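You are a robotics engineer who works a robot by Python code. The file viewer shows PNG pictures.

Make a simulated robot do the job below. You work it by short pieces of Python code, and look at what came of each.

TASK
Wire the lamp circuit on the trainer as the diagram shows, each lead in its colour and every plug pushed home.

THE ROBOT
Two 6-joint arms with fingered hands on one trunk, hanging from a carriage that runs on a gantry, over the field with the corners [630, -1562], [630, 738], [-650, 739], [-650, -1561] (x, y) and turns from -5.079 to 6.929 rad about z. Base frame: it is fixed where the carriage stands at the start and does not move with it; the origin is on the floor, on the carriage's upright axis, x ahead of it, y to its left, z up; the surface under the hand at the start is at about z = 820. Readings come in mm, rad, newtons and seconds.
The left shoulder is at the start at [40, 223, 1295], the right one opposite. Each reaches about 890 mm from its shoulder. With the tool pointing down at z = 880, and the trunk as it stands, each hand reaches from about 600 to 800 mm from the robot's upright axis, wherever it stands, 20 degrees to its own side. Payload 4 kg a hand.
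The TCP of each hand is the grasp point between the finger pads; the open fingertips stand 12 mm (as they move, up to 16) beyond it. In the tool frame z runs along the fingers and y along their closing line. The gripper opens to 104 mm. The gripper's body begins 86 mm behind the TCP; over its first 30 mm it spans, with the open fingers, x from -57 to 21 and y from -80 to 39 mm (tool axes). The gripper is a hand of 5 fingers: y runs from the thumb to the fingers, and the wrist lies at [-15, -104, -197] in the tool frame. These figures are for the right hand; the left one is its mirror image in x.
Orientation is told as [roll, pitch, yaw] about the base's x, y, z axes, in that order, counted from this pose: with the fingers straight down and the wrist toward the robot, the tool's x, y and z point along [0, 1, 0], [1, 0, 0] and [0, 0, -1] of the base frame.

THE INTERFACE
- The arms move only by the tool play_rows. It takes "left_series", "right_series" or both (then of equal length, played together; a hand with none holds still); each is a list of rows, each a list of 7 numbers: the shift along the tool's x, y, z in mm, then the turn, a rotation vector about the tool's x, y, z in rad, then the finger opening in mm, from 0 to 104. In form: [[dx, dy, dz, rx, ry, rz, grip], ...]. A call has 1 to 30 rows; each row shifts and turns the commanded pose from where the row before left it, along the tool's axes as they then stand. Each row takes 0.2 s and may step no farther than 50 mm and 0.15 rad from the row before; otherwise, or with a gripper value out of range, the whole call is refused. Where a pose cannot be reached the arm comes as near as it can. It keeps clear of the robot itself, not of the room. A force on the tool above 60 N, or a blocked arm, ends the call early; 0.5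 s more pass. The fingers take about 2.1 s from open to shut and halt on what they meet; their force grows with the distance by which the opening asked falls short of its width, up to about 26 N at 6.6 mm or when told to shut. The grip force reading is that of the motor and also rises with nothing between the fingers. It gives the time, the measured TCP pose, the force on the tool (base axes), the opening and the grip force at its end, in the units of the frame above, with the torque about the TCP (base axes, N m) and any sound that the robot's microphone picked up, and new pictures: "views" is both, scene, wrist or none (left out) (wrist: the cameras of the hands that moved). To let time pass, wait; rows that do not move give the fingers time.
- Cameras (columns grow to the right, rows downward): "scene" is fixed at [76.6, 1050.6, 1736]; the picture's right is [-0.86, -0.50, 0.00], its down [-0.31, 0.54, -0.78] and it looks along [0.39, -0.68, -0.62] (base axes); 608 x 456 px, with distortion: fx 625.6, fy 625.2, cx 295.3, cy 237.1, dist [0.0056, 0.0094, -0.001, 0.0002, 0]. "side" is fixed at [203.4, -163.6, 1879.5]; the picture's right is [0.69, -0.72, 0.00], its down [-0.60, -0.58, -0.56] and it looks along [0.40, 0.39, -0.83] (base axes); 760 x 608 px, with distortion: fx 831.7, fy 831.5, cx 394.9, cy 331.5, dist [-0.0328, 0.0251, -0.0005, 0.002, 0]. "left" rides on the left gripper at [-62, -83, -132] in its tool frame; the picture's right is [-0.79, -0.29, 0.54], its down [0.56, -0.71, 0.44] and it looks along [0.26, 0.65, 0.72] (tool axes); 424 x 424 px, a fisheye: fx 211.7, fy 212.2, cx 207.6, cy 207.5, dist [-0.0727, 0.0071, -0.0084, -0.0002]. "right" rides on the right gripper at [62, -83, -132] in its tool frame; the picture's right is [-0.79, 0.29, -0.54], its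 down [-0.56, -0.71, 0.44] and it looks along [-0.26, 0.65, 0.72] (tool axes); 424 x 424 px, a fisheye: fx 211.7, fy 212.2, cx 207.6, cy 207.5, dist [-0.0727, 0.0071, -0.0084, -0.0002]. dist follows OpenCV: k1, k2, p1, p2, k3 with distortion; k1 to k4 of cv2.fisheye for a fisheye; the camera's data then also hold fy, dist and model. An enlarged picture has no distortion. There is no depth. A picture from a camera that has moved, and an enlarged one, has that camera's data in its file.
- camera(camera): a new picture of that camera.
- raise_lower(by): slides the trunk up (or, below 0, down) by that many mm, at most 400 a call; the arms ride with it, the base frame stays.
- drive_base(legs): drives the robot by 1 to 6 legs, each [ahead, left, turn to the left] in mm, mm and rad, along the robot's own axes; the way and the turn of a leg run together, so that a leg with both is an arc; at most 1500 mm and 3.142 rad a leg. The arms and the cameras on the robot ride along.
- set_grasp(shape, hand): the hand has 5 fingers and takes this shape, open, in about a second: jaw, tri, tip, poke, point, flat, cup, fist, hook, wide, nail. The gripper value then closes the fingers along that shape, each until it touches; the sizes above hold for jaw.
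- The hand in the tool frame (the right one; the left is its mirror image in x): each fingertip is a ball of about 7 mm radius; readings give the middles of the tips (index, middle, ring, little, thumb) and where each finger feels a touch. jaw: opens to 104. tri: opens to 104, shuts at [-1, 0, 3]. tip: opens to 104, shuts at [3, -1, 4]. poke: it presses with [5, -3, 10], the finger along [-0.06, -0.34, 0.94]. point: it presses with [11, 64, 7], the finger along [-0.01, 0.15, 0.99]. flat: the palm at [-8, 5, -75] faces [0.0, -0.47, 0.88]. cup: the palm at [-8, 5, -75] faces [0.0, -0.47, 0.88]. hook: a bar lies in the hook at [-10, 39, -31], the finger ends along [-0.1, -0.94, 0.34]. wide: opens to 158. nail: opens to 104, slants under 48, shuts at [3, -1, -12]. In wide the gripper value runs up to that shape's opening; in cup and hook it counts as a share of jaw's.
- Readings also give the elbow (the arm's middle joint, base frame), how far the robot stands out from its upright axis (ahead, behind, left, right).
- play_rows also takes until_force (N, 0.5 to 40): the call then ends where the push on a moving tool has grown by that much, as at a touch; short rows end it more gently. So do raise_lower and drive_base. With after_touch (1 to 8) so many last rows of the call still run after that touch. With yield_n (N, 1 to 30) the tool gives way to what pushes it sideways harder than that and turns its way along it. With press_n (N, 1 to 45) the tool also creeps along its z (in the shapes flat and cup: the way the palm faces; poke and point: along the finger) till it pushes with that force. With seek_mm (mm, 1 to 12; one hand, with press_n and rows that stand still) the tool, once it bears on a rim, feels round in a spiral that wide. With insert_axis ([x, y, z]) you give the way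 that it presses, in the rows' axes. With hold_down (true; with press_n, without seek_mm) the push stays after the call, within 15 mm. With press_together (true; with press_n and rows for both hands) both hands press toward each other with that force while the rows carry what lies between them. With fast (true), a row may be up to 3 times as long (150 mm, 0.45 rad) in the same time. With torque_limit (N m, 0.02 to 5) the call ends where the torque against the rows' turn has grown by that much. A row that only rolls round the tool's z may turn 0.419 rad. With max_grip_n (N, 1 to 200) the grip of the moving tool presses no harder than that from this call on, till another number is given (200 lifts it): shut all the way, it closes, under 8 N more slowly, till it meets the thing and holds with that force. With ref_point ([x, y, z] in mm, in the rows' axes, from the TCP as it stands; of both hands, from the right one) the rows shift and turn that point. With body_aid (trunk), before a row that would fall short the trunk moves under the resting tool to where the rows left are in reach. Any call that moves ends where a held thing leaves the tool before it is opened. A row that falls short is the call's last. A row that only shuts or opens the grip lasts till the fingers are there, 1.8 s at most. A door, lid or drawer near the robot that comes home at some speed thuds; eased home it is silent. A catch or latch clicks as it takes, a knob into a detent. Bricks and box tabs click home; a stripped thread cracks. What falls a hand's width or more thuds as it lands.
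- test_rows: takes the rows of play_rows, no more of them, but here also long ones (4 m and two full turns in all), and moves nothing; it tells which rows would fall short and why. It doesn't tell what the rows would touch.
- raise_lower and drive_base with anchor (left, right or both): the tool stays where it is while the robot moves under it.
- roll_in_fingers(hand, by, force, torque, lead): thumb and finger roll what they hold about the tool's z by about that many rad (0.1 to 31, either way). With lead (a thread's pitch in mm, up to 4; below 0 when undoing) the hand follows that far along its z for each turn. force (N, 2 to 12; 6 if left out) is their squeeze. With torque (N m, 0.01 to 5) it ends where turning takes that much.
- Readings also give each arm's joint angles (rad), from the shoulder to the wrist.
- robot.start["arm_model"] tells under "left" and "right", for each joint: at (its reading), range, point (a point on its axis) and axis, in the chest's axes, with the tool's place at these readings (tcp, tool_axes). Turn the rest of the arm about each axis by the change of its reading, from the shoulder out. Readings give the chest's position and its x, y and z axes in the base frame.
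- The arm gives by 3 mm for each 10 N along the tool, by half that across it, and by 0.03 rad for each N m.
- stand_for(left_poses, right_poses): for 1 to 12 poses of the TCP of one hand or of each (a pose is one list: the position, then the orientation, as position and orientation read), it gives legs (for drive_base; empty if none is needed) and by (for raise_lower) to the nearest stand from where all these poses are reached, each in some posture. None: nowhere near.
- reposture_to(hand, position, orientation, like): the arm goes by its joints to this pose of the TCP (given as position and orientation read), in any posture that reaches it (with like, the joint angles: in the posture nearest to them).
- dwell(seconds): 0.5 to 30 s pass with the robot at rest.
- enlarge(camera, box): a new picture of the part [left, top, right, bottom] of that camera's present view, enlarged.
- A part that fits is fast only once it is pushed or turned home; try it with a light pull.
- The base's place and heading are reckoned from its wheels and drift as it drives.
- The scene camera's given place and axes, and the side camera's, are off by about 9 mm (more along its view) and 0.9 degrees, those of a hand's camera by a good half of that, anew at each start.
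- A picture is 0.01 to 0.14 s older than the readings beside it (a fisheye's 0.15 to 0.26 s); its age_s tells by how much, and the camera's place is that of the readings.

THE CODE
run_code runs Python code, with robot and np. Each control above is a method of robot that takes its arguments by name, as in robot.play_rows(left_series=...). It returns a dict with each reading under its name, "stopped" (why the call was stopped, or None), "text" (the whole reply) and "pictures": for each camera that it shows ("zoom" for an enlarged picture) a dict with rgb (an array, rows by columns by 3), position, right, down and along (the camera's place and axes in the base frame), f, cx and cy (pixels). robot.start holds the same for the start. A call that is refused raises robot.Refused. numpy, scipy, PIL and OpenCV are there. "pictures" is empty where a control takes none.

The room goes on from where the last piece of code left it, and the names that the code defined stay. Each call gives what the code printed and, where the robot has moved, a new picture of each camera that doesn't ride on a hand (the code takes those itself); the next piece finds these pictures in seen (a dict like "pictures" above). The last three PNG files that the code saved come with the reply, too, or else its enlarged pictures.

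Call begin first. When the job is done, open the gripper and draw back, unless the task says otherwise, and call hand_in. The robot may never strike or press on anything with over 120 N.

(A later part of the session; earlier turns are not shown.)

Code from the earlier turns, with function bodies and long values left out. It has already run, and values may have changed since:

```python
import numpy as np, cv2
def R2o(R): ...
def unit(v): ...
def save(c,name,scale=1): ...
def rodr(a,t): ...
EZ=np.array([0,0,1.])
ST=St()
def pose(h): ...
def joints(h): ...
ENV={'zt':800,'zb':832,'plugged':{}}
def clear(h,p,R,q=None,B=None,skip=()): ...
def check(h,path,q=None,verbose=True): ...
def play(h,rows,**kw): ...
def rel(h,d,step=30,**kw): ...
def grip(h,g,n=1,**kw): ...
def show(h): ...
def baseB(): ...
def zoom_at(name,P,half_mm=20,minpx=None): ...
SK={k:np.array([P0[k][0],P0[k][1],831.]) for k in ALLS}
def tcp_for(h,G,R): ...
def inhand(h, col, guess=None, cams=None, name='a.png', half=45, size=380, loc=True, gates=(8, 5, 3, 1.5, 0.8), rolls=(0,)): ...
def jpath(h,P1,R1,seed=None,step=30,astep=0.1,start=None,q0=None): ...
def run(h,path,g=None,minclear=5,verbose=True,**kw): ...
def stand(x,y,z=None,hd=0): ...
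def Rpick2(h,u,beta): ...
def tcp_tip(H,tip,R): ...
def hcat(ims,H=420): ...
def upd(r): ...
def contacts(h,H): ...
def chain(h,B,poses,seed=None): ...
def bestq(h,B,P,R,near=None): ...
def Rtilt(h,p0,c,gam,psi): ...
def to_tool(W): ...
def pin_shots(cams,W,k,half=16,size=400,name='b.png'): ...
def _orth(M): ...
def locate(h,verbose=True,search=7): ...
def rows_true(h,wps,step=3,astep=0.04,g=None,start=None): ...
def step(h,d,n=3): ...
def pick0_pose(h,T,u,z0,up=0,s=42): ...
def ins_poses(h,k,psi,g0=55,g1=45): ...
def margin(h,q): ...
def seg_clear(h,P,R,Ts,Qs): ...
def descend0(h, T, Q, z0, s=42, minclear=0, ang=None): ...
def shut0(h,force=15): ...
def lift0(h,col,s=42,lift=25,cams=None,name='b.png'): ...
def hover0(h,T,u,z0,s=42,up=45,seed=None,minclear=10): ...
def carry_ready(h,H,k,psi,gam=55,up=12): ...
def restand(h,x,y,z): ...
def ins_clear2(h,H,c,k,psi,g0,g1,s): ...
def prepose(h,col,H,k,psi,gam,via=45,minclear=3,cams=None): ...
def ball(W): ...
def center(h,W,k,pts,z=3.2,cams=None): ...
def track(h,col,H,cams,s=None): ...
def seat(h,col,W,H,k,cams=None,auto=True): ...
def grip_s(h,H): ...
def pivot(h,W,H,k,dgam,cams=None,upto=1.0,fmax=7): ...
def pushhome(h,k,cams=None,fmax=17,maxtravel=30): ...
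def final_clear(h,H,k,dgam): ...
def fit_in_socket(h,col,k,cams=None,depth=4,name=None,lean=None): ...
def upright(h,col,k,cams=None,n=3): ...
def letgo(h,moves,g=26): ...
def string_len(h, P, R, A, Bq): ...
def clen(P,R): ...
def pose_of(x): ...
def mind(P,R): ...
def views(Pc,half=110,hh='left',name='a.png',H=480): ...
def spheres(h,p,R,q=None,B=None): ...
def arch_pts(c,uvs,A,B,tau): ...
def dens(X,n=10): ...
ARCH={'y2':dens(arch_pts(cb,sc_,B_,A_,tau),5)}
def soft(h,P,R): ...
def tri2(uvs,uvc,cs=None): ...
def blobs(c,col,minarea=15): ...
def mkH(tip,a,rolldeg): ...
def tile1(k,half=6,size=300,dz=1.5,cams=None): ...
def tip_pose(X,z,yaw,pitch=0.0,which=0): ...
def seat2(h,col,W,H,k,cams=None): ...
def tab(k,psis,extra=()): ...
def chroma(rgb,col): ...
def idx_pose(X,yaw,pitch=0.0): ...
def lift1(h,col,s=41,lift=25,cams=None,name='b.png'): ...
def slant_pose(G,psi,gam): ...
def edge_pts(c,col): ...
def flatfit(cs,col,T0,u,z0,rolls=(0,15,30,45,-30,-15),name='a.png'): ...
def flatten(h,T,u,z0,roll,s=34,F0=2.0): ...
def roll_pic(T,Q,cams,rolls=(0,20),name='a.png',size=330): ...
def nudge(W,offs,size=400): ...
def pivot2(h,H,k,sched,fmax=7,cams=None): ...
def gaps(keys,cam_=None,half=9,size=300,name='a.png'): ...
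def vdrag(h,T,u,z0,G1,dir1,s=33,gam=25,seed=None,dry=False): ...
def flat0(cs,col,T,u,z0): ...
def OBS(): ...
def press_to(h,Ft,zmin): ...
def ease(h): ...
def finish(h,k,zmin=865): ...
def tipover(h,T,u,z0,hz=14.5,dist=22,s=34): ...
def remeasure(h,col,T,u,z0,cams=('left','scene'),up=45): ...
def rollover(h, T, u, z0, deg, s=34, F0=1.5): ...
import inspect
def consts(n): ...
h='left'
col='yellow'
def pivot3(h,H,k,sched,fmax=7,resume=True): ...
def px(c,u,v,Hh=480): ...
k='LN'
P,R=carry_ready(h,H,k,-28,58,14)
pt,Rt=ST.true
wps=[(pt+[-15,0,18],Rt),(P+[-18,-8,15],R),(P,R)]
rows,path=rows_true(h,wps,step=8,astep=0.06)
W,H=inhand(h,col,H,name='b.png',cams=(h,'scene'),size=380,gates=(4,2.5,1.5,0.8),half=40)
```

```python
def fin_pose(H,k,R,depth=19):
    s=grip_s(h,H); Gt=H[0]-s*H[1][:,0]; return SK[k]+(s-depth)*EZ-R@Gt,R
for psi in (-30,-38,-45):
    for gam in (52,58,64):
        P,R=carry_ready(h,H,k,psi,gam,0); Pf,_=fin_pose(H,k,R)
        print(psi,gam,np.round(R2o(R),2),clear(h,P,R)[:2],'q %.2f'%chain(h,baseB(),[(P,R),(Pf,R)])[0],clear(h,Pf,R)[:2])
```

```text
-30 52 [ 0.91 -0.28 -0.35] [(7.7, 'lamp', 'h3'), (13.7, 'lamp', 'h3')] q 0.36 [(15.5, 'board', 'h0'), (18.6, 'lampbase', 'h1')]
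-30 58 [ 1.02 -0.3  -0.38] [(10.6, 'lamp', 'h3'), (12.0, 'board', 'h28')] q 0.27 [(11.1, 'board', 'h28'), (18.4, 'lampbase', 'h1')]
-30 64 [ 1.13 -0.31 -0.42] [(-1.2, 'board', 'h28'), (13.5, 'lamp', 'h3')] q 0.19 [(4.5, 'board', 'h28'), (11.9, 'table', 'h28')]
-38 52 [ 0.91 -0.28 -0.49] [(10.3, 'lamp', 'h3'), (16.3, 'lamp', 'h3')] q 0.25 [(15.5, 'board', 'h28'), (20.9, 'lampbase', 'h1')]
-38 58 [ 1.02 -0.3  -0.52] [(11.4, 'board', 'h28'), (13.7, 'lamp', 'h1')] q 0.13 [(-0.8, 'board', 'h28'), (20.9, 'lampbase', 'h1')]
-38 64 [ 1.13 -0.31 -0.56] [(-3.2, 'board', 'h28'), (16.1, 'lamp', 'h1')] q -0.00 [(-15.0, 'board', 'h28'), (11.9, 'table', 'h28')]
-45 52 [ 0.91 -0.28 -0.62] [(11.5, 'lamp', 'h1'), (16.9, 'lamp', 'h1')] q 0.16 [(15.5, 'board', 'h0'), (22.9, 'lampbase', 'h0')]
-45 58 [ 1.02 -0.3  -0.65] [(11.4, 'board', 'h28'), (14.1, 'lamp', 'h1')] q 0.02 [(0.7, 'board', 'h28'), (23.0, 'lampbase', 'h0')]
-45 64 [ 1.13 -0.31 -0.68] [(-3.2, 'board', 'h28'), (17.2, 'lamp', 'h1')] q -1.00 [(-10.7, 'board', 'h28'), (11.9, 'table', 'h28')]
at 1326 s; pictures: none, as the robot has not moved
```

```python
P,R=carry_ready(h,H,k,-30,54,5)
rows,path=rows_true(h,[(P+[0,0,6],R),(P,R)],step=3,astep=0.03); c=check(h,path); assert c[0]==0 and c[3][0]>5
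play(h,rows,until_force=4); upd(robot.dwell(seconds=0.5))
W,H=inhand(h,col,H,name='a.png',cams=(h,'scene'),size=380,gates=(2.5,1.5,0.8),half=40); contacts(h,H); print(ball(W)-SK[k])
pin_shots((h,'scene'),W,k,half=12)
```

```text
check: fails 0 margin 0.81 jump 0.05 clear (8.7, 'lamp', 'h3') q [ 0.03  0.66  1.59 -0.2  -0.49 -0.04]
locate n 4 cost 1.9 cam err [ 0.7 -1.  -0.8] tcp err [ 0.5 -1.2  1.2]
fit tip [705.4 169.1 855.7] axis [-0.269 -0.532 -0.803] n [87, 71] rms [0.27, 0.41] off [0. 0. 0. 0.] 
in tool: tip [-41.3 -13.8   4.4] axis [-0.956 -0.29  -0.049] grip at s=40.3 off axis 3.4 world tip [705.4 169.1 855.7] [-0.269 -0.532 -0.803]
plug frame:  index c[-40.5  11.3   1.4] t[-40.9   6.7   1.2] thumb c[-40.1  -9.1   5. ] t[-39.8  -4.5   4.5] gf 14.9
[ 1.497 -1.414  7.421]
at 1328 s; pictures: scene, side, a.png, b.png
```

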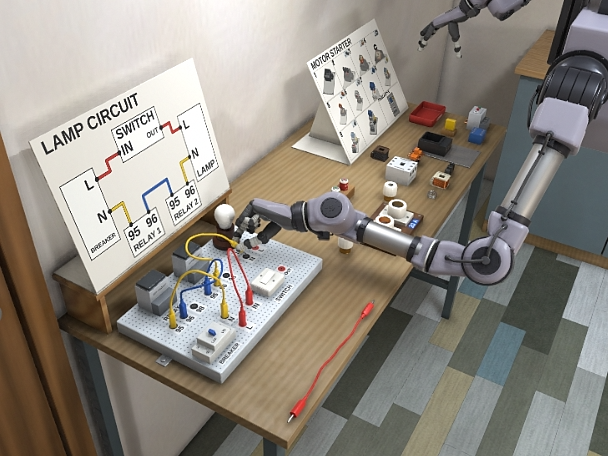

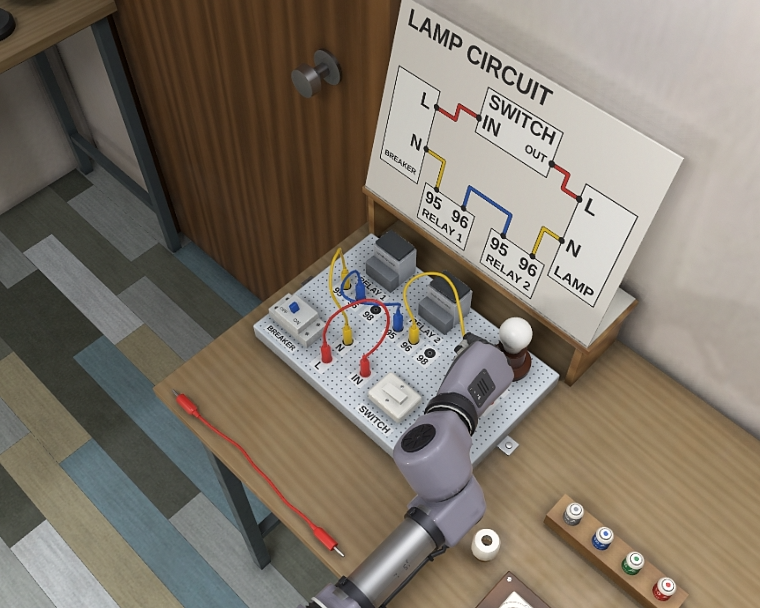

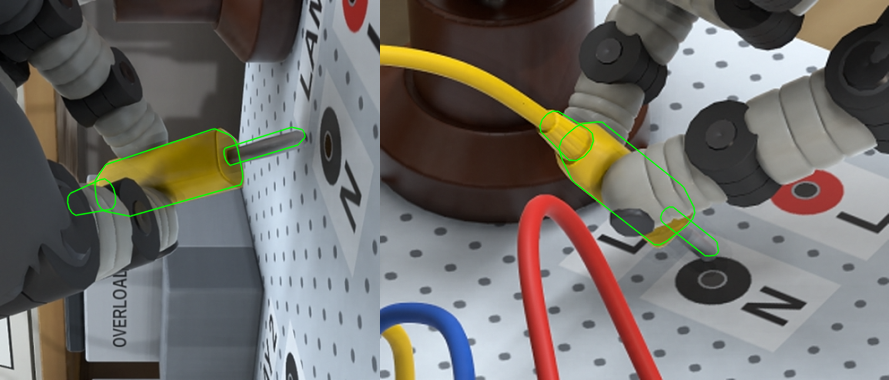

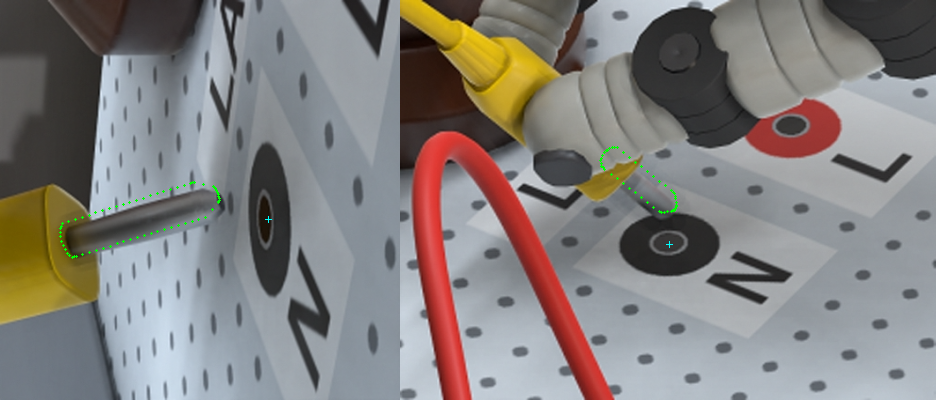

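```python
W=nudge(W,[(0,4),(-2,5)]); H=to_tool(W); print(ball(W)-SK[k])
d=SK[k]+[0,0,4.5]-ball(W); F=step(h,d,3); W=(W[0]+d,W[1])
W,H=seat2(h,col,W,H,k,cams=(h,'scene'))
```

```text
tip moved [-0.   0.7 -0.3]
[ 1.493 -0.751  7.169]
[[-0.1, 0.1, -0.0], [0.2, -0.1, -0.8], [-0.3, -0.4, -0.1], [0.2, -0.2, 0.3], [0.6, 0.4, 1.3], [1.3, 1.0, 2.6]]
probe [-1.9  0.5  2.7]
locate n 3 cost 2.5 cam err [ 1.3 -1.3  0.9] tcp err [ 0.1 -0.6  0.4]
fit tip [704.1 170.  848. ] axis [-0.282 -0.535 -0.796] n [84, 69] rms [0.47, 0.29] off [0. 0. 0. 0.] 
in tool: tip [-40.2 -14.1   3.9] axis [-0.952 -0.298 -0.062] grip at s=39.8 off axis 3.0 world tip [704.1 170.  848. ] [-0.282 -0.535 -0.796]
plug frame:  index c[-39.5  11.4   2.1] t[-39.1   7.6   1.8] thumb c[-40.   -9.2   3.5] t[-39.1  -4.2   3.6] gf 15.5
ball-socket [ 0.2 -0.5 -0.3]
at 1335 s; pictures: scene, side, b.png, a.png
```

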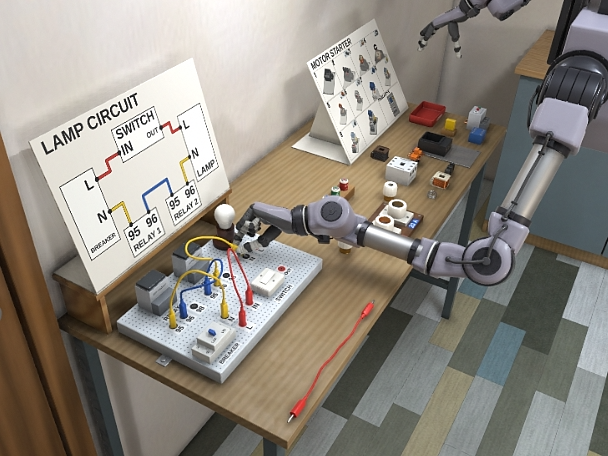

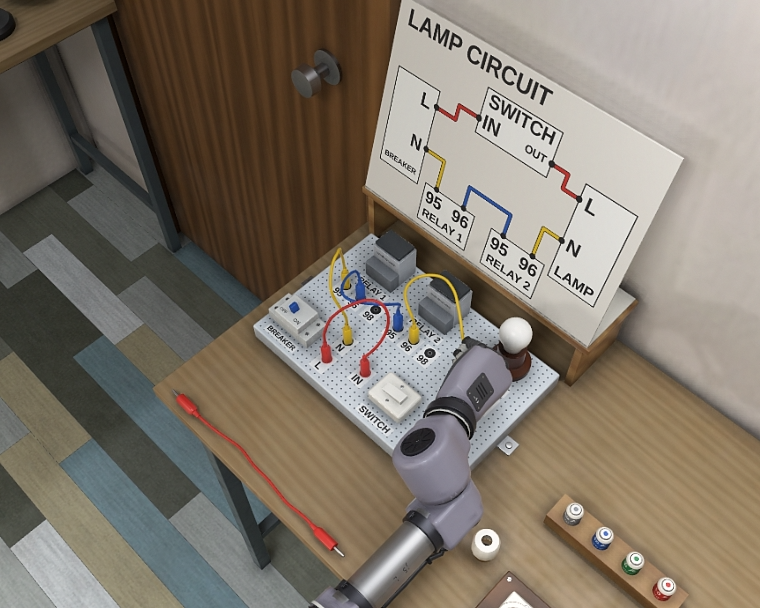

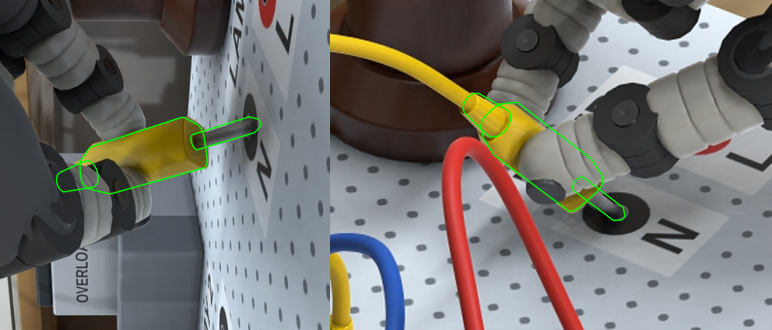

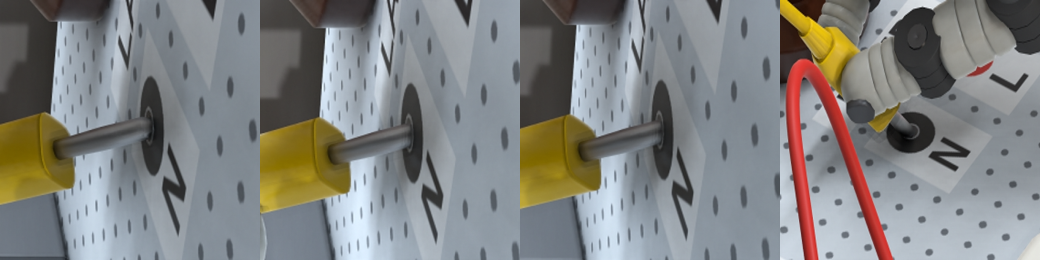

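```python
for dg in (-3,0,3): print(dg,final_clear(h,H,k,dg))
pivot3(h,H,k,[(58,-2),(64,-4),(70,-5),(76,-5),(81,-4),(86,-2),(90,0)],resume=False)
T,Q=fit_in_socket(h,col,k,cams=(h,'scene'),depth=6,name='b.png')[:2]; H2=to_tool((T,Q)); contacts(h,H2)
```

```text
-3 (True, array([-0.03,  0.6 ,  1.58, -0.46, -0.44,  0.13]), [(12.2, 'board', 'h28'), (18.1, 'lampbase', 'h1'), (20.6, 'roll', 'h28')])
0 (True, array([-0.02,  0.62,  1.61, -0.32, -0.49,  0.04]), [(14.9, 'board', 'h0'), (18.2, 'lampbase', 'h1'), (21.4, 'roll', 'h28')])
3 (True, array([-0.01,  0.63,  1.64, -0.2 , -0.53, -0.02]), [(15.1, 'board', 'h0'), (18.3, 'lampbase', 'h1'), (21.8, 'lamp', 'h2')])
start incl 53 L 37.3 s 39.8
check: fails 0 margin 0.77 jump 0.10 clear (10.4, 'board', 'h28') q [-0.02  0.63  1.64 -0.29 -0.52  0.02]
  incl 58 [1.69 1.65 4.12] 14.8 3.5
  incl 64 [1.23 0.99 2.87] 14.7 3.5
  incl 70 [-0.09 -0.33  3.28] 14.5 3.4
  incl 76 [0.1  1.58 3.49] 15.1 3.3
  incl 81 [1.16 1.22 3.41] 15.3 3.3
  incl 86 [1.02 1.11 2.85] 14.8 3.3
  incl 90 [1.   0.99 2.81] 14.6 3.3
  in socket: depth 5.8 lean deg [ 1.5 -0.4] score 166
plug frame:  index c[-40.2  10.9   2.4] t[-40.2   7.5   2.5] thumb c[-40.   -9.9   5.5] t[-39.6  -3.8   4. ] gf 14.6
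at 1344 s; pictures: scene, side, b.png
```

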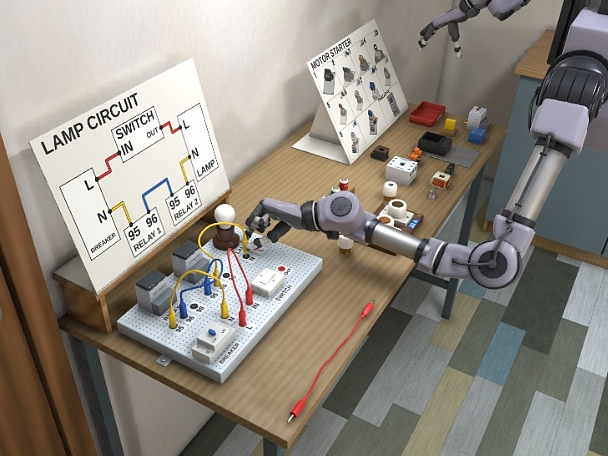

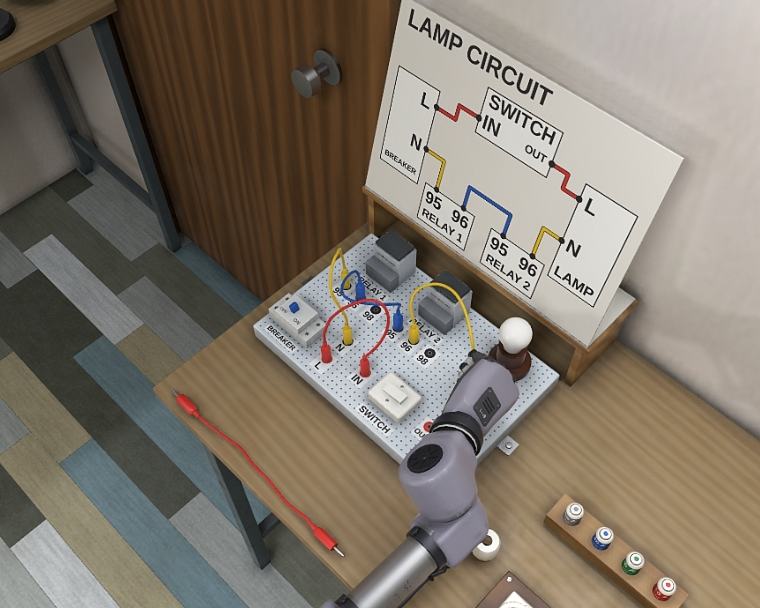

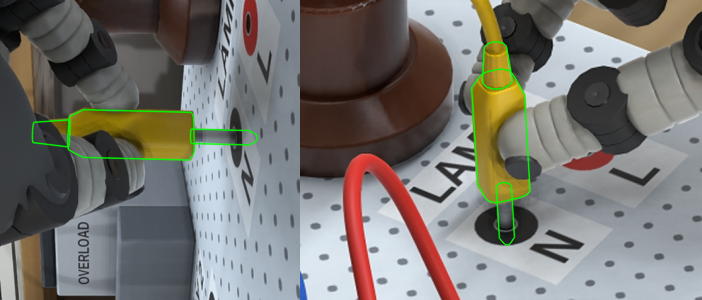

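```python
print(step(h,[-0.6,0.0,-0.6])); p,R=pose(h); print(p,clear(h,p+[0,0,-17],R)[:3])
pushhome(h,k,cams=(h,'scene'),maxtravel=22)
```

```text
[0.99 1.09 2.42]
[702.3 168.7 888.5] [(9.8, 'board', 'h7'), (17.1, 'lampbase', 'h1'), (21.4, 'roll', 'h28')]
heard snap
snap True travel 16.2 [[-1.3, 0.1, 6.5], [-1.0, -0.1, 8.4], [-1.9, -0.8, 11.2], [-0.2, 0.1, 11.0], [-1.1, -0.8, 12.5], [0.4, -0.2, 9.0]] gf 15.5
after [-2.07 -0.56 11.94]
at 1354 s; pictures: scene, side, a.png
```

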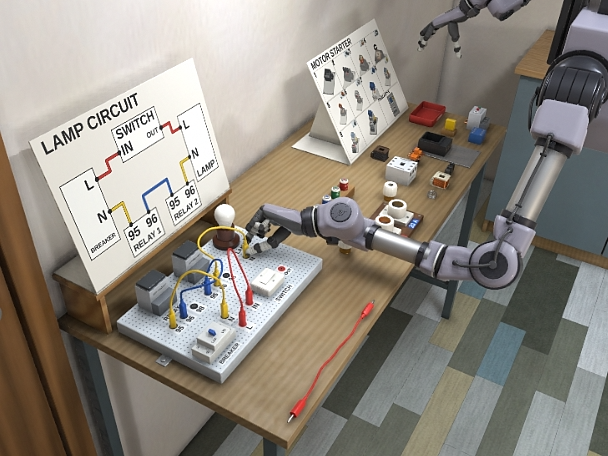

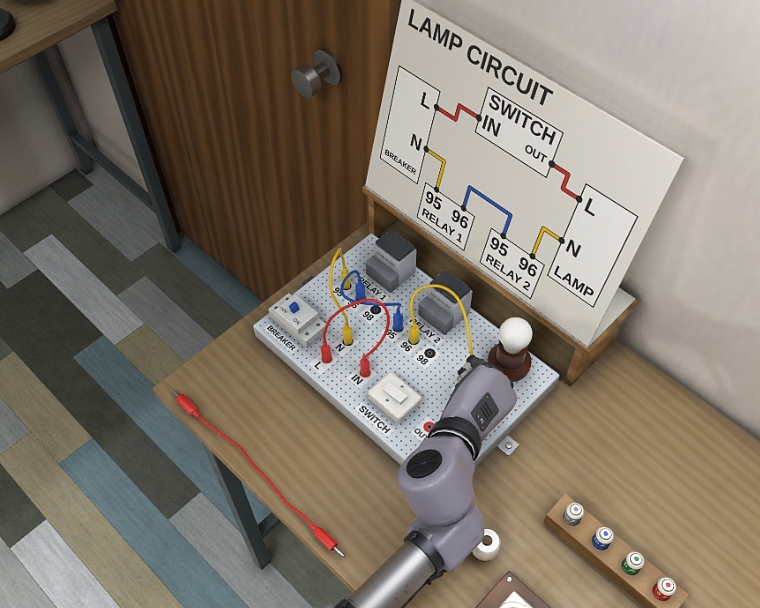

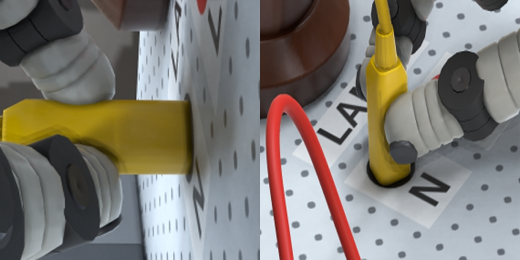

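```python
p,R=pose(h); finish(h,k,zmin=p[2]-2.5); p,R=pose(h); print(p,np.round(R[:,2],2))
moves=[list(-R[:,2]*9),list(-R[:,2]*26+[0,0,2]),list(-R[:,2]*50+[0,0,10])]
ST.grip[h],g0=20,ST.grip[h]
for m in moves: print(clear(h,p+np.array(m,float),R)[:3])
ST.grip[h]=g0
r=letgo(h,moves,g=20); ENV['plugged']['LN']=SK['LN']
locate(h); gaps(['LN','R2_96','R2_95'],half=10,name='a.png')
```

```text
pressed [-0.9 -1.6 13.2] z 873.7
pull [ 1.7   0.52 -3.51]
pressed [-0.   0.6 14. ] z 873.1
[701.5 168.7 875.5] [ 0.44  0.7  -0.56]
[(16.9, 'roll', 'h28'), (17.2, 'board', 'h7'), (22.0, 'lampbase', 'h1')]
[(12.8, 'roll', 'h28'), (28.6, 'board', 'h7'), (33.1, 'lamp', 'h1')]
[(25.6, 'roll', 'h28'), (45.8, 'stuff', 'h28'), (49.6, 'lamp', 'h1')]
check: fails 0 margin 0.68 jump 0.02 clear (12.3, 'roll', 'h28') q [-0.11  0.65  1.84 -0.29 -0.65  0.05]
out [1.1, 0.1, 0.7]
locate n 3 cost 1.1 cam err [ 0.8 -1.  -0.8] tcp err [ 2.1 -0.6  0.1]
at 1375 s; pictures: scene, side, b.png, a.png
```

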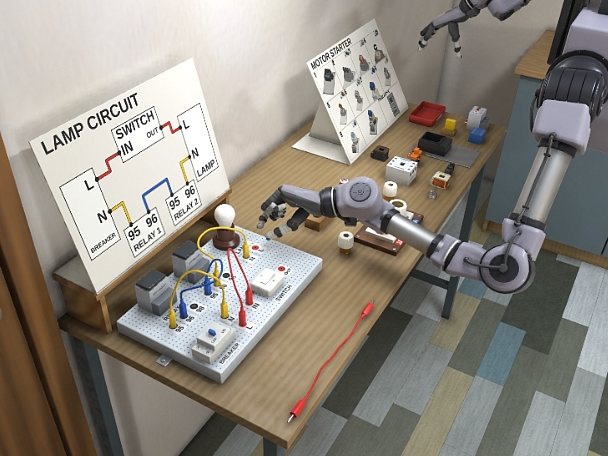

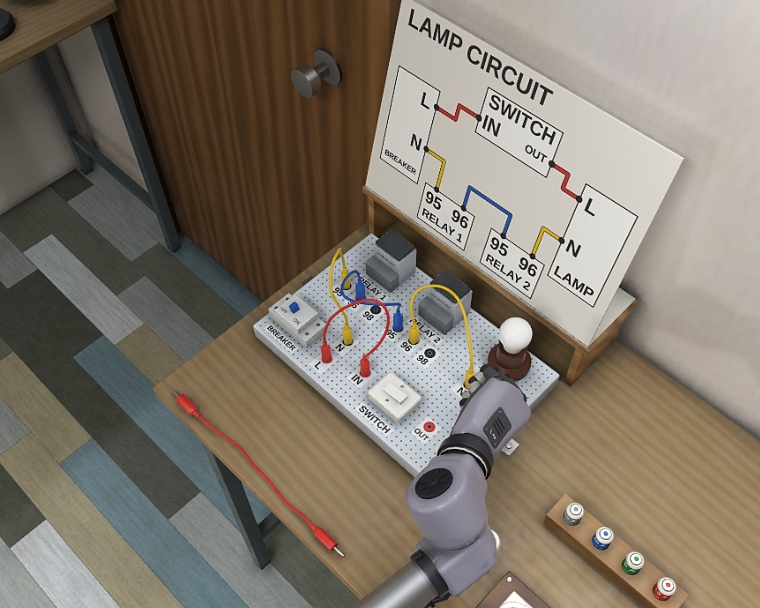

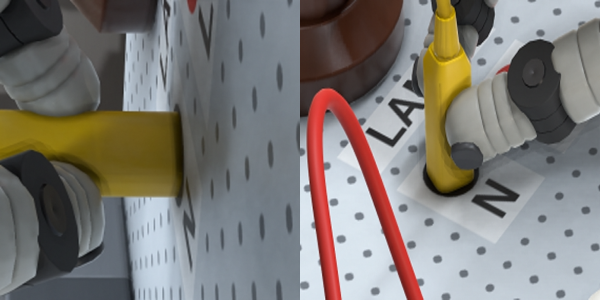

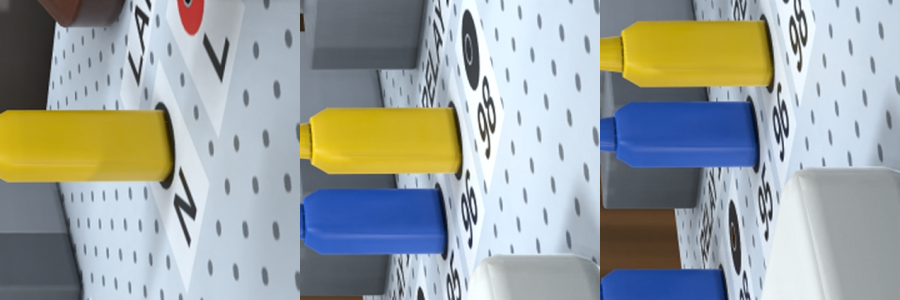

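```python
rel(h,[-10,-5,50],step=12); rel(h,[-60,0,50],step=20)
sdc=zoom_at('side',np.array([700,220,900.]),110); scc=zoom_at('scene',np.array([700,220,900.]),110)
save(hcat([sdc['rgb'],scc['rgb']],600),'a.png')
print({k_:(np.round(v,0) if k_!='plugged' else list(v)) if isinstance(v,(dict,np.ndarray)) and k_=='plugged' else v for k_,v in ENV.items()})
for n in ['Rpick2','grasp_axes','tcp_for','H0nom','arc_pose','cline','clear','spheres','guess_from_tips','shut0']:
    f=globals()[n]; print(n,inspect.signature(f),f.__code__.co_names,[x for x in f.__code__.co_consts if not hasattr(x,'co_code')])
for t in (-0.2,0,0.2): print(t,np.round(R2o(Rpick2(h,np.array([0,-1.,0]),t)),2))
```

```text
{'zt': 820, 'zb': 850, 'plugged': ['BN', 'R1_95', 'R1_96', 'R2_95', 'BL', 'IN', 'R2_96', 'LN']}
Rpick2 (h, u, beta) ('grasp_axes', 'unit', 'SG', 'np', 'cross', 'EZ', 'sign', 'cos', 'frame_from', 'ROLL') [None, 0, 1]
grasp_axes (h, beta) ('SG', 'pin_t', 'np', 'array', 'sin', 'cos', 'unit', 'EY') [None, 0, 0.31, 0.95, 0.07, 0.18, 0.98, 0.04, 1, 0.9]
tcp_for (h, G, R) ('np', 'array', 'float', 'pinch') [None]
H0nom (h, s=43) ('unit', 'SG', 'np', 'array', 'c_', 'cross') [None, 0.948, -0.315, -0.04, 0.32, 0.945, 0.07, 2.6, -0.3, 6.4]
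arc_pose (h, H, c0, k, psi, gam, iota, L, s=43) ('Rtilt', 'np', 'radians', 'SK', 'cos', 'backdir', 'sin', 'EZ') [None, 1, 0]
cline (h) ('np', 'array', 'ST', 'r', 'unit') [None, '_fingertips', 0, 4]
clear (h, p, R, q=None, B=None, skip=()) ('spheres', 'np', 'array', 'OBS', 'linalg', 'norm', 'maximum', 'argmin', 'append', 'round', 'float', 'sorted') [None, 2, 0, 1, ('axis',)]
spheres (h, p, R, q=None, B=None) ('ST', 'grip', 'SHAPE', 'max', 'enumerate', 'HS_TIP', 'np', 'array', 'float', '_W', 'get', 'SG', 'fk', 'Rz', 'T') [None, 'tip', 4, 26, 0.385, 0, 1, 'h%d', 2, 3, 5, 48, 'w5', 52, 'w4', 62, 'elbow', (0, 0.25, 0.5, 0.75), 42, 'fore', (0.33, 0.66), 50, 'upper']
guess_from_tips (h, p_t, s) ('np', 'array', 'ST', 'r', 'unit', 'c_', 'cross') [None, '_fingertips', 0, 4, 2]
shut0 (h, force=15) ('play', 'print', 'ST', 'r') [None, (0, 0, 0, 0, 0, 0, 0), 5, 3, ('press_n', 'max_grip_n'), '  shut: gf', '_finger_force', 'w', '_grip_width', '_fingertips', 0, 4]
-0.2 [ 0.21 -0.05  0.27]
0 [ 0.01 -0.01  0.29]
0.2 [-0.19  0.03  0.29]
at 1377 s; pictures: scene, side, a.png
```

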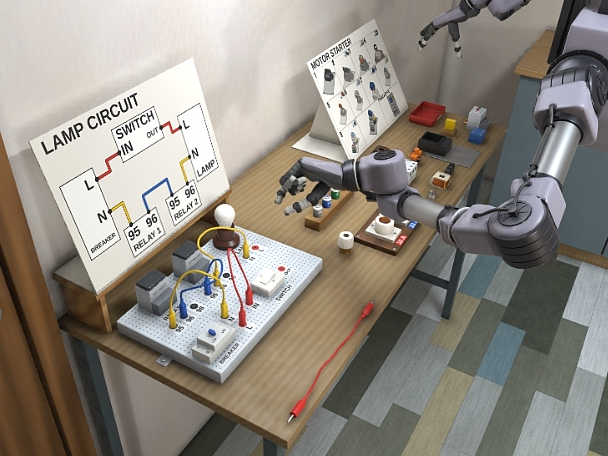

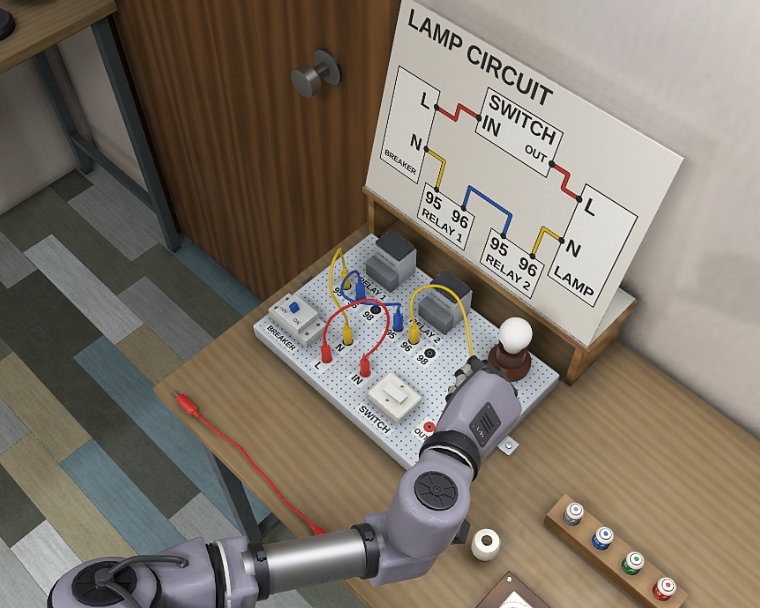

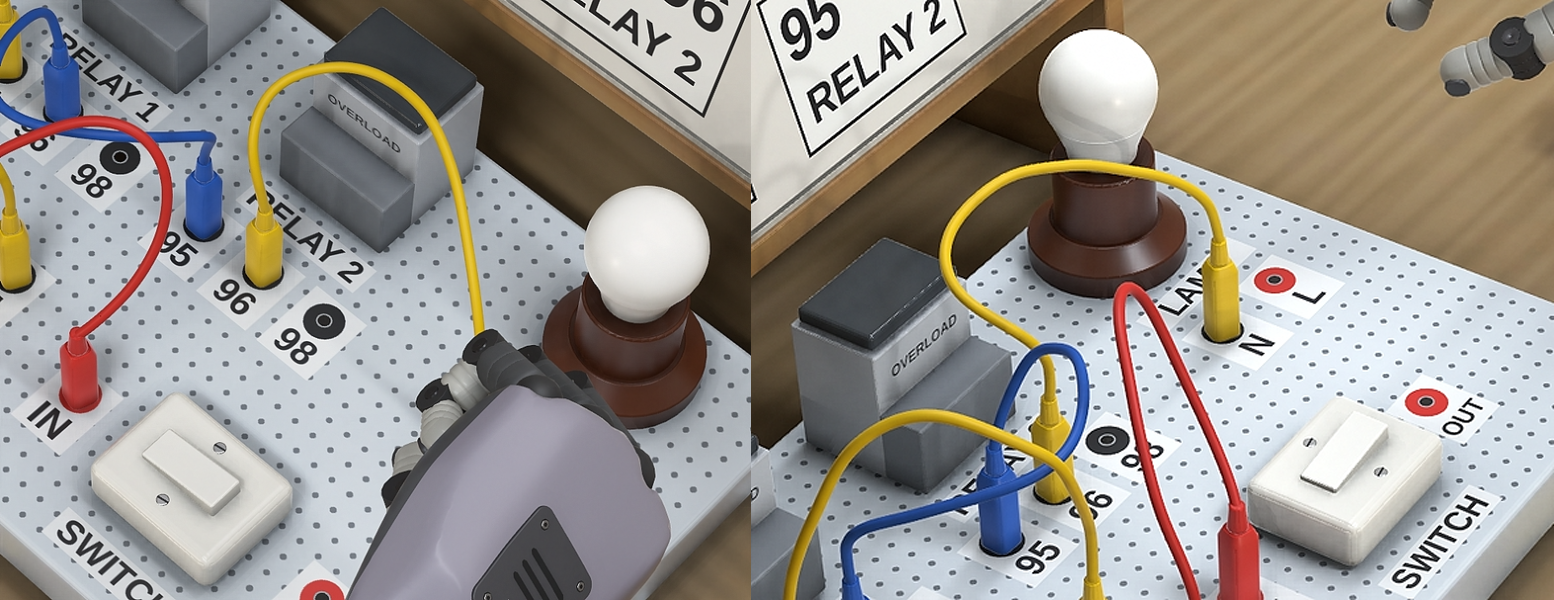

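```python
Hs=(H[0].copy(),H[1].copy()); cS=unit(np.array([-5.7,8.6,3.6])-np.array([0.5,-10.7,3.2]))
def Hbeta(b,s=39.8):
    G=Hs[0]-39.8*Hs[1][:,0]; Rb=rodr(cS,b); Q=Rb@Hs[1]
    if (Q[2,0]-Hs[1][2,0])*b<0: Q=rodr(cS,-b)@Hs[1]
    return G+s*Q[:,0],Q
def rdy(Hh,k,psi,gam,up=0):
    R=Rtilt(h,Hh[1][:,0],cS,gam,psi); return tcp_tip(Hh,SK[k]+[0,0,up-1.5],R),R
g0=ST.grip[h]; ST.grip[h]=0
ENV['plugged']['OUT']=SK['OUT']
for b,s in ((0,39.8),(0.15,38)):
  Hh=Hbeta(b,s); print(np.round(Hh[1][:,0],2))
  for psi in (-15,-30,-45):
    for gam in (54,60,66):
        P,R=rdy(Hh,'LL',psi,gam); a=R@Hh[1][:,0]
        body=min(np.linalg.norm((SK['LL']-(s_-2)*a-SK['LN'])[:2])-(6.5 if s_<50 else 3.5)-(7 if -(s_-2)*a[2]<34 else 4) for s_ in range(18,63,2))
        print(b,psi,gam,np.round(R2o(R),2),clear(h,P,R)[:3],'body %.1f'%body)
del ENV['plugged']['OUT']; ST.grip[h]=g0
tab('OUT',[0,-10,-20,-30,-40])
for b in (0,0.15,0.25):
    R=Rpick2(h,np.array([0,-1.,0]),b); P=tcp_for(h,np.array([500,170,826.]),R); print(b,np.round(P),clear(h,P,R)[:4])
```

```text
[-0.95 -0.3  -0.06]
0 -15 54 [ 0.98 -0.27 -0.11] [(0.1, 'plugLN', 'h7'), (12.5, 'lamp', 'h2'), (14.7, 'lamp', 'h3')] body 0.4
0 -15 60 [ 1.09 -0.28 -0.14] [(3.7, 'plugLN', 'h7'), (14.6, 'lamp', 'h1'), (17.6, 'lamp', 'h2')] body 3.1
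0 -15 66 [ 1.2  -0.29 -0.17] [(7.4, 'plugLN', 'h7'), (17.2, 'lamp', 'h1'), (17.4, 'table', 'h28')] body 6.6
0 -30 54 [ 0.98 -0.27 -0.37] [(0.3, 'plugLN', 'h7'), (13.2, 'lamp', 'h1'), (14.0, 'roll', 'h28')] body 5.8
0 -30 60 [ 1.09 -0.28 -0.4 ] [(3.5, 'plugLN', 'h7'), (7.0, 'roll', 'h28'), (16.9, 'lamp', 'h1')] body 8.4
0 -30 66 [ 1.2  -0.29 -0.43] [(5.4, 'roll', 'h28'), (6.9, 'plugLN', 'h7'), (17.4, 'table', 'h28')] body 11.1
0 -45 54 [ 0.98 -0.27 -0.63] [(2.2, 'plugLN', 'h7'), (13.0, 'lampbase', 'h0'), (14.7, 'lamp', 'h0')] body 12.1
0 -45 60 [ 1.09 -0.28 -0.66] [(3.6, 'board', 'h28'), (4.6, 'plugLN', 'h7'), (16.2, 'lampbase', 'h0')] body 12.9
0 -45 66 [ 1.2  -0.29 -0.69] [(-7.7, 'board', 'h28'), (7.4, 'plugLN', 'h7'), (17.4, 'table', 'h28')] body 14.3
[-0.95 -0.3   0.09]
0.15 -15 54 [ 0.83 -0.24 -0.07] [(0.7, 'plugLN', 'h7'), (11.5, 'lamp', 'h2'), (12.9, 'lamp', 'h3')] body 0.4
0.15 -15 60 [ 0.94 -0.26 -0.1 ] [(4.2, 'plugLN', 'h7'), (14.4, 'lamp', 'h1'), (16.9, 'lamp', 'h2')] body 3.1
0.15 -15 66 [ 1.04 -0.27 -0.13] [(7.9, 'plugLN', 'h7'), (17.0, 'lamp', 'h1'), (19.9, 'lamp', 'h2')] body 6.6
0.15 -30 54 [ 0.83 -0.24 -0.33] [(0.9, 'plugLN', 'h7'), (12.9, 'lamp', 'h1'), (14.3, 'lampbase', 'h0')] body 5.8
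0.15 -30 60 [ 0.94 -0.26 -0.36] [(4.0, 'plugLN', 'h7'), (15.3, 'roll', 'h28'), (16.5, 'lamp', 'h1')] body 8.4
0.15 -30 66 [ 1.04 -0.27 -0.39] [(3.8, 'roll', 'h28'), (7.3, 'plugLN', 'h7'), (19.2, 'lampbase', 'h0')] body 11.1
0.15 -45 54 [ 0.83 -0.24 -0.6 ] [(2.6, 'plugLN', 'h7'), (12.7, 'lampbase', 'h0'), (14.8, 'lamp', 'h18')] body 12.1
0.15 -45 60 [ 0.94 -0.26 -0.62] [(5.0, 'plugLN', 'h7'), (15.8, 'lampbase', 'h0'), (18.2, 'lamp', 'h0')] body 12.9
0.15 -45 66 [ 1.04 -0.27 -0.65] [(7.7, 'plugLN', 'h7'), (11.9, 'board', 'h28'), (18.9, 'lampbase', 'h0')] body 14.3
OUT 0 ['-1 roll/h28', '14 roll/h28', '15 roll/h28'] [51.7, 90.7, 100.6]
OUT -10 ['8 switch/h7', '16 roll/h28', '16 roll/h28'] [54.3, 90.7, 100.5]
OUT -20 ['7 switch/h7', '18 switch/h7', '24 switch/h7'] [53.1, 90.6, 100.4]
OUT -30 ['6 switch/h7', '16 switch/h7', '21 switch/h7'] [52.1, 90.9, 100.3]
OUT -40 ['6 switch/h7', '15 switch/h7', '19 switch/h7'] [53.7, 87.8, 98.3]
0 [501. 173. 829.] [(-1.0, 'table', 'h0'), (13.5, 'board', 'h3'), (47.7, 'switch', 'h3'), (67.5, 'rocker', 'h3')]
0.15 [501. 174. 829.] [(-1.0, 'table', 'h0'), (13.9, 'board', 'h3'), (46.1, 'switch', 'h3'), (65.5, 'rocker', 'h4')]
0.25 [501. 174. 828.] [(-1.0, 'table', 'h0'), (14.0, 'board', 'h3'), (45.0, 'switch', 'h4'), (64.0, 'rocker', 'h5')]
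at 1377 s; pictures: none, as the robot has not moved
```

```python
ARCH['y1']=dens(np.array([[704,171.6,894],[706,176,915],[715,195,935],[732,230,945],[745,265,945],[735,290,935],[715,288,915],[704,279,894.]]))
print(pose(h)[0],pose('right')[0])
grip(h,26,2)
stand(-20,-290,1400); print(pose(h)[0],pose('right')[0])
col='red'; z0=820
cs=[zoom_at(n,np.array([410,155,826.]),50) for n in ('side','scene')]
T,Q=flatfit(cs,col,np.array([408,125,826.]),np.array([0,-1.,0]),z0); u=unit(Q[:,0]*[1,1,0])
```

```text
[637.  127.2 989. ] [ 636.3 -782.8 1019.3]
stand [ -16.8   -291.3      0.004 1400.4  ]
[ 470.8  234.  1168.5] [ 470.2 -676.2 1199.2]
flat tip [412.5 126.7 827.2] dir -90.0 pitch 0.1 roll 32 scores [(-8, 153), (32, 238), (32, 238), (32, 238), (32, 238), (-8, 154)]
at 1383 s; pictures: scene, side, a.png
```

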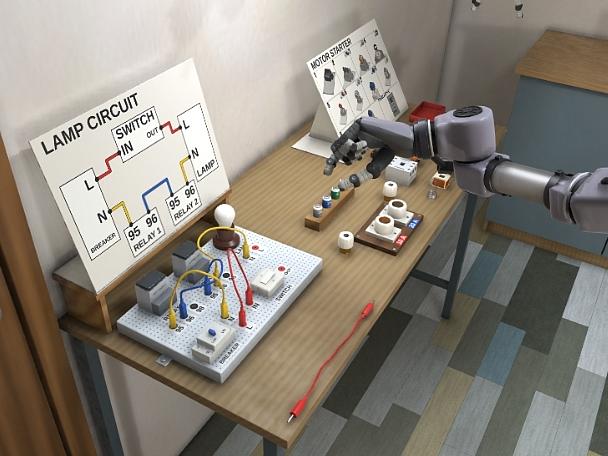

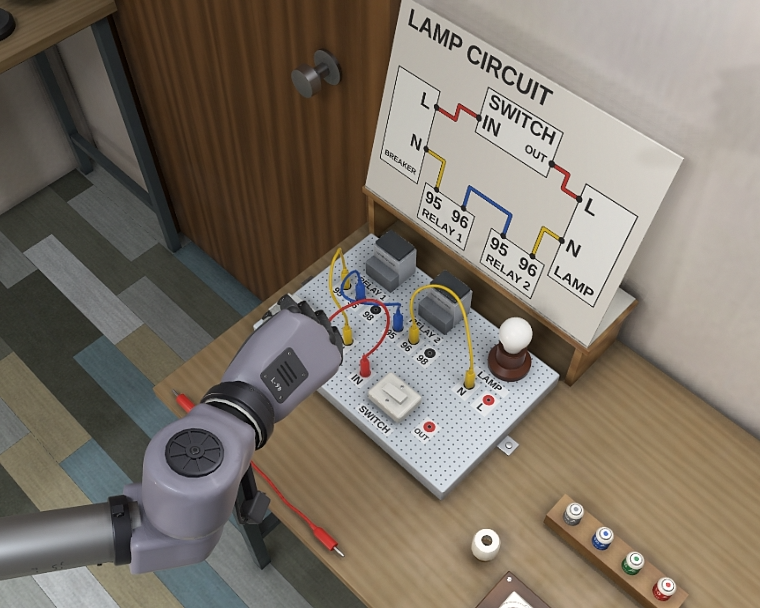

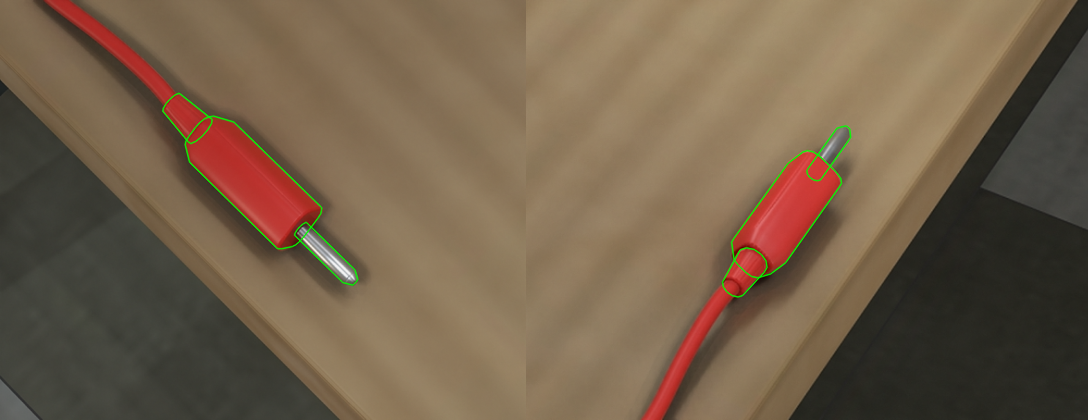

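```python
P,R=pick0_pose(h,T,u,z0,45,41); print(chain(h,baseB(),[(P,R),(P-[0,0,45],R)])[0]); q=bestq(h,baseB(),P+[0,0,70],R,joints(h)); print(q,joints(h))
path=jpath(h,P+[0,0,100],R,q[1]); print(min(x[0][2] for x in path), min(soft(h,*x) for x in path)); run(h,path,minclear=15)
T,Q,u=remeasure(h,col,T,u,z0)
```

```text
0.5918621442214779
(np.float64(0.5838576686404093), array([-0.23 ,  0.665,  1.929,  0.296, -1.061,  0.581])) [-0.482  1.285  2.084 -0.361 -0.852  0.766]
978.346470245412 (209.7, 'r1', 'h1')
check: fails 0 margin 0.43 jump 0.07 clear (148.0, 'table', 'h0') q [-0.24  0.75  2.01  0.34 -1.11  0.65]
check: fails 0 margin 0.60 jump 0.09 clear (48.0, 'table', 'h0') q [-0.18  0.51  1.71  0.22 -0.91  0.45]
locate n 3 cost 0.9 cam err [-0.9 -0.8 -0. ] tcp err [-1.4 -0.1  0. ]
flat tip [412.4 126.8 827.5] dir -90.1 pitch 0.6 roll 35 scores [(5, 142), (5, 142), (34, 184), (35, 184), (35, 184), (5, 142)]
[414. 171. 833.] [ 0.01 -0.01  0.28] [(3.0, 'table', 'h0'), (99.1, 'board', 'h3'), (130.5, 'switch', 'h3'), (135.8, 'stuff', 'h28')]
at 1387 s; pictures: scene, side, a.png, b.png
```

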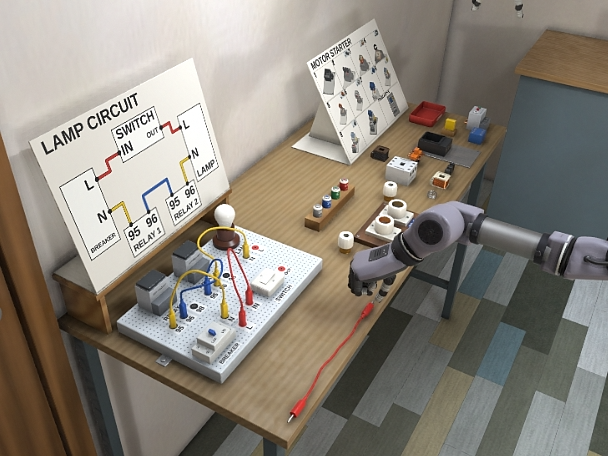

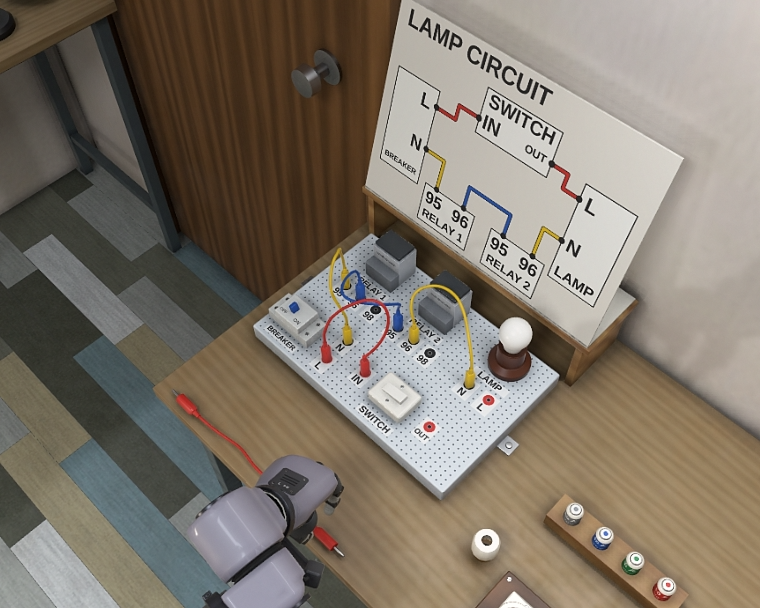

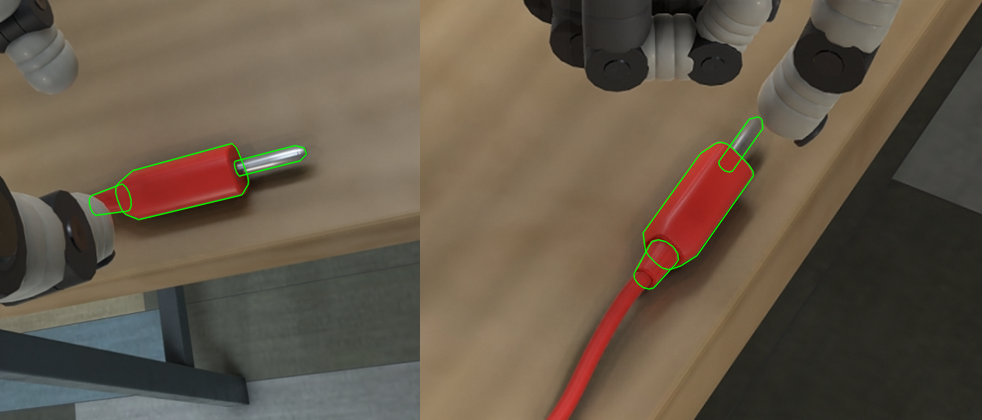

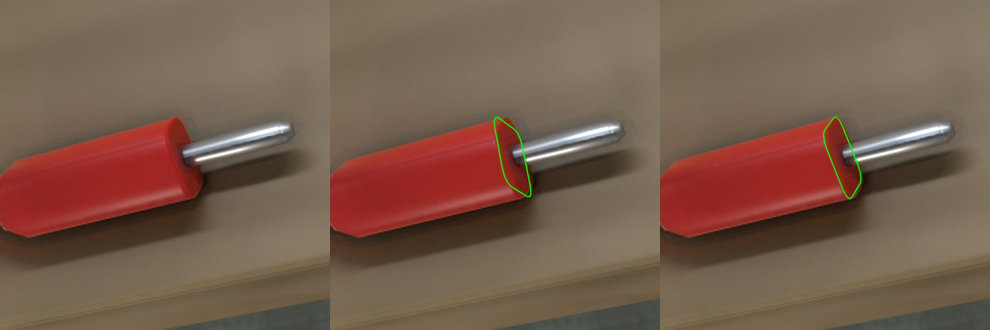

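```python
rollover(h,T,u,z0,-42)
T,Q,u=remeasure(h,col,T+[5,0,0],u,z0)
```

```text
check: fails 0 margin 0.62 jump 0.02 clear (18.1, 'table', 'h0') q [-0.24  0.47  1.68  0.18 -0.82  0.46]
5 [0.03 0.3  1.96] [[-12.1, 20.3, 11.7], None, None, None, None]
[-0.8  0.4  3.7] [-0.9 -0.2  4.7] [0.5 0.2 3.6] [ 0.2 -0.   3.1] check: fails 0 margin 0.65 jump 0.06 clear (48.0, 'table', 'h0') q [-0.16  0.5   1.7   0.22 -0.91  0.44]
locate n 3 cost 0.8 cam err [-0.9 -0.   0.2] tcp err [-0.4 -0.4  0.2]
flat tip [416.7 126.6 826.9] dir -87.6 pitch 0.6 roll 3 scores [(3, 185), (3, 185), (35, 132), (35, 132), (2, 185), (3, 185)]
[416. 171. 833.] [ 0.01 -0.01  0.33] [(3.0, 'table', 'h0'), (96.8, 'board', 'h3'), (127.9, 'switch', 'h3'), (130.8, 'stuff', 'h28')]
at 1402 s; pictures: scene, side, a.png, b.png
```

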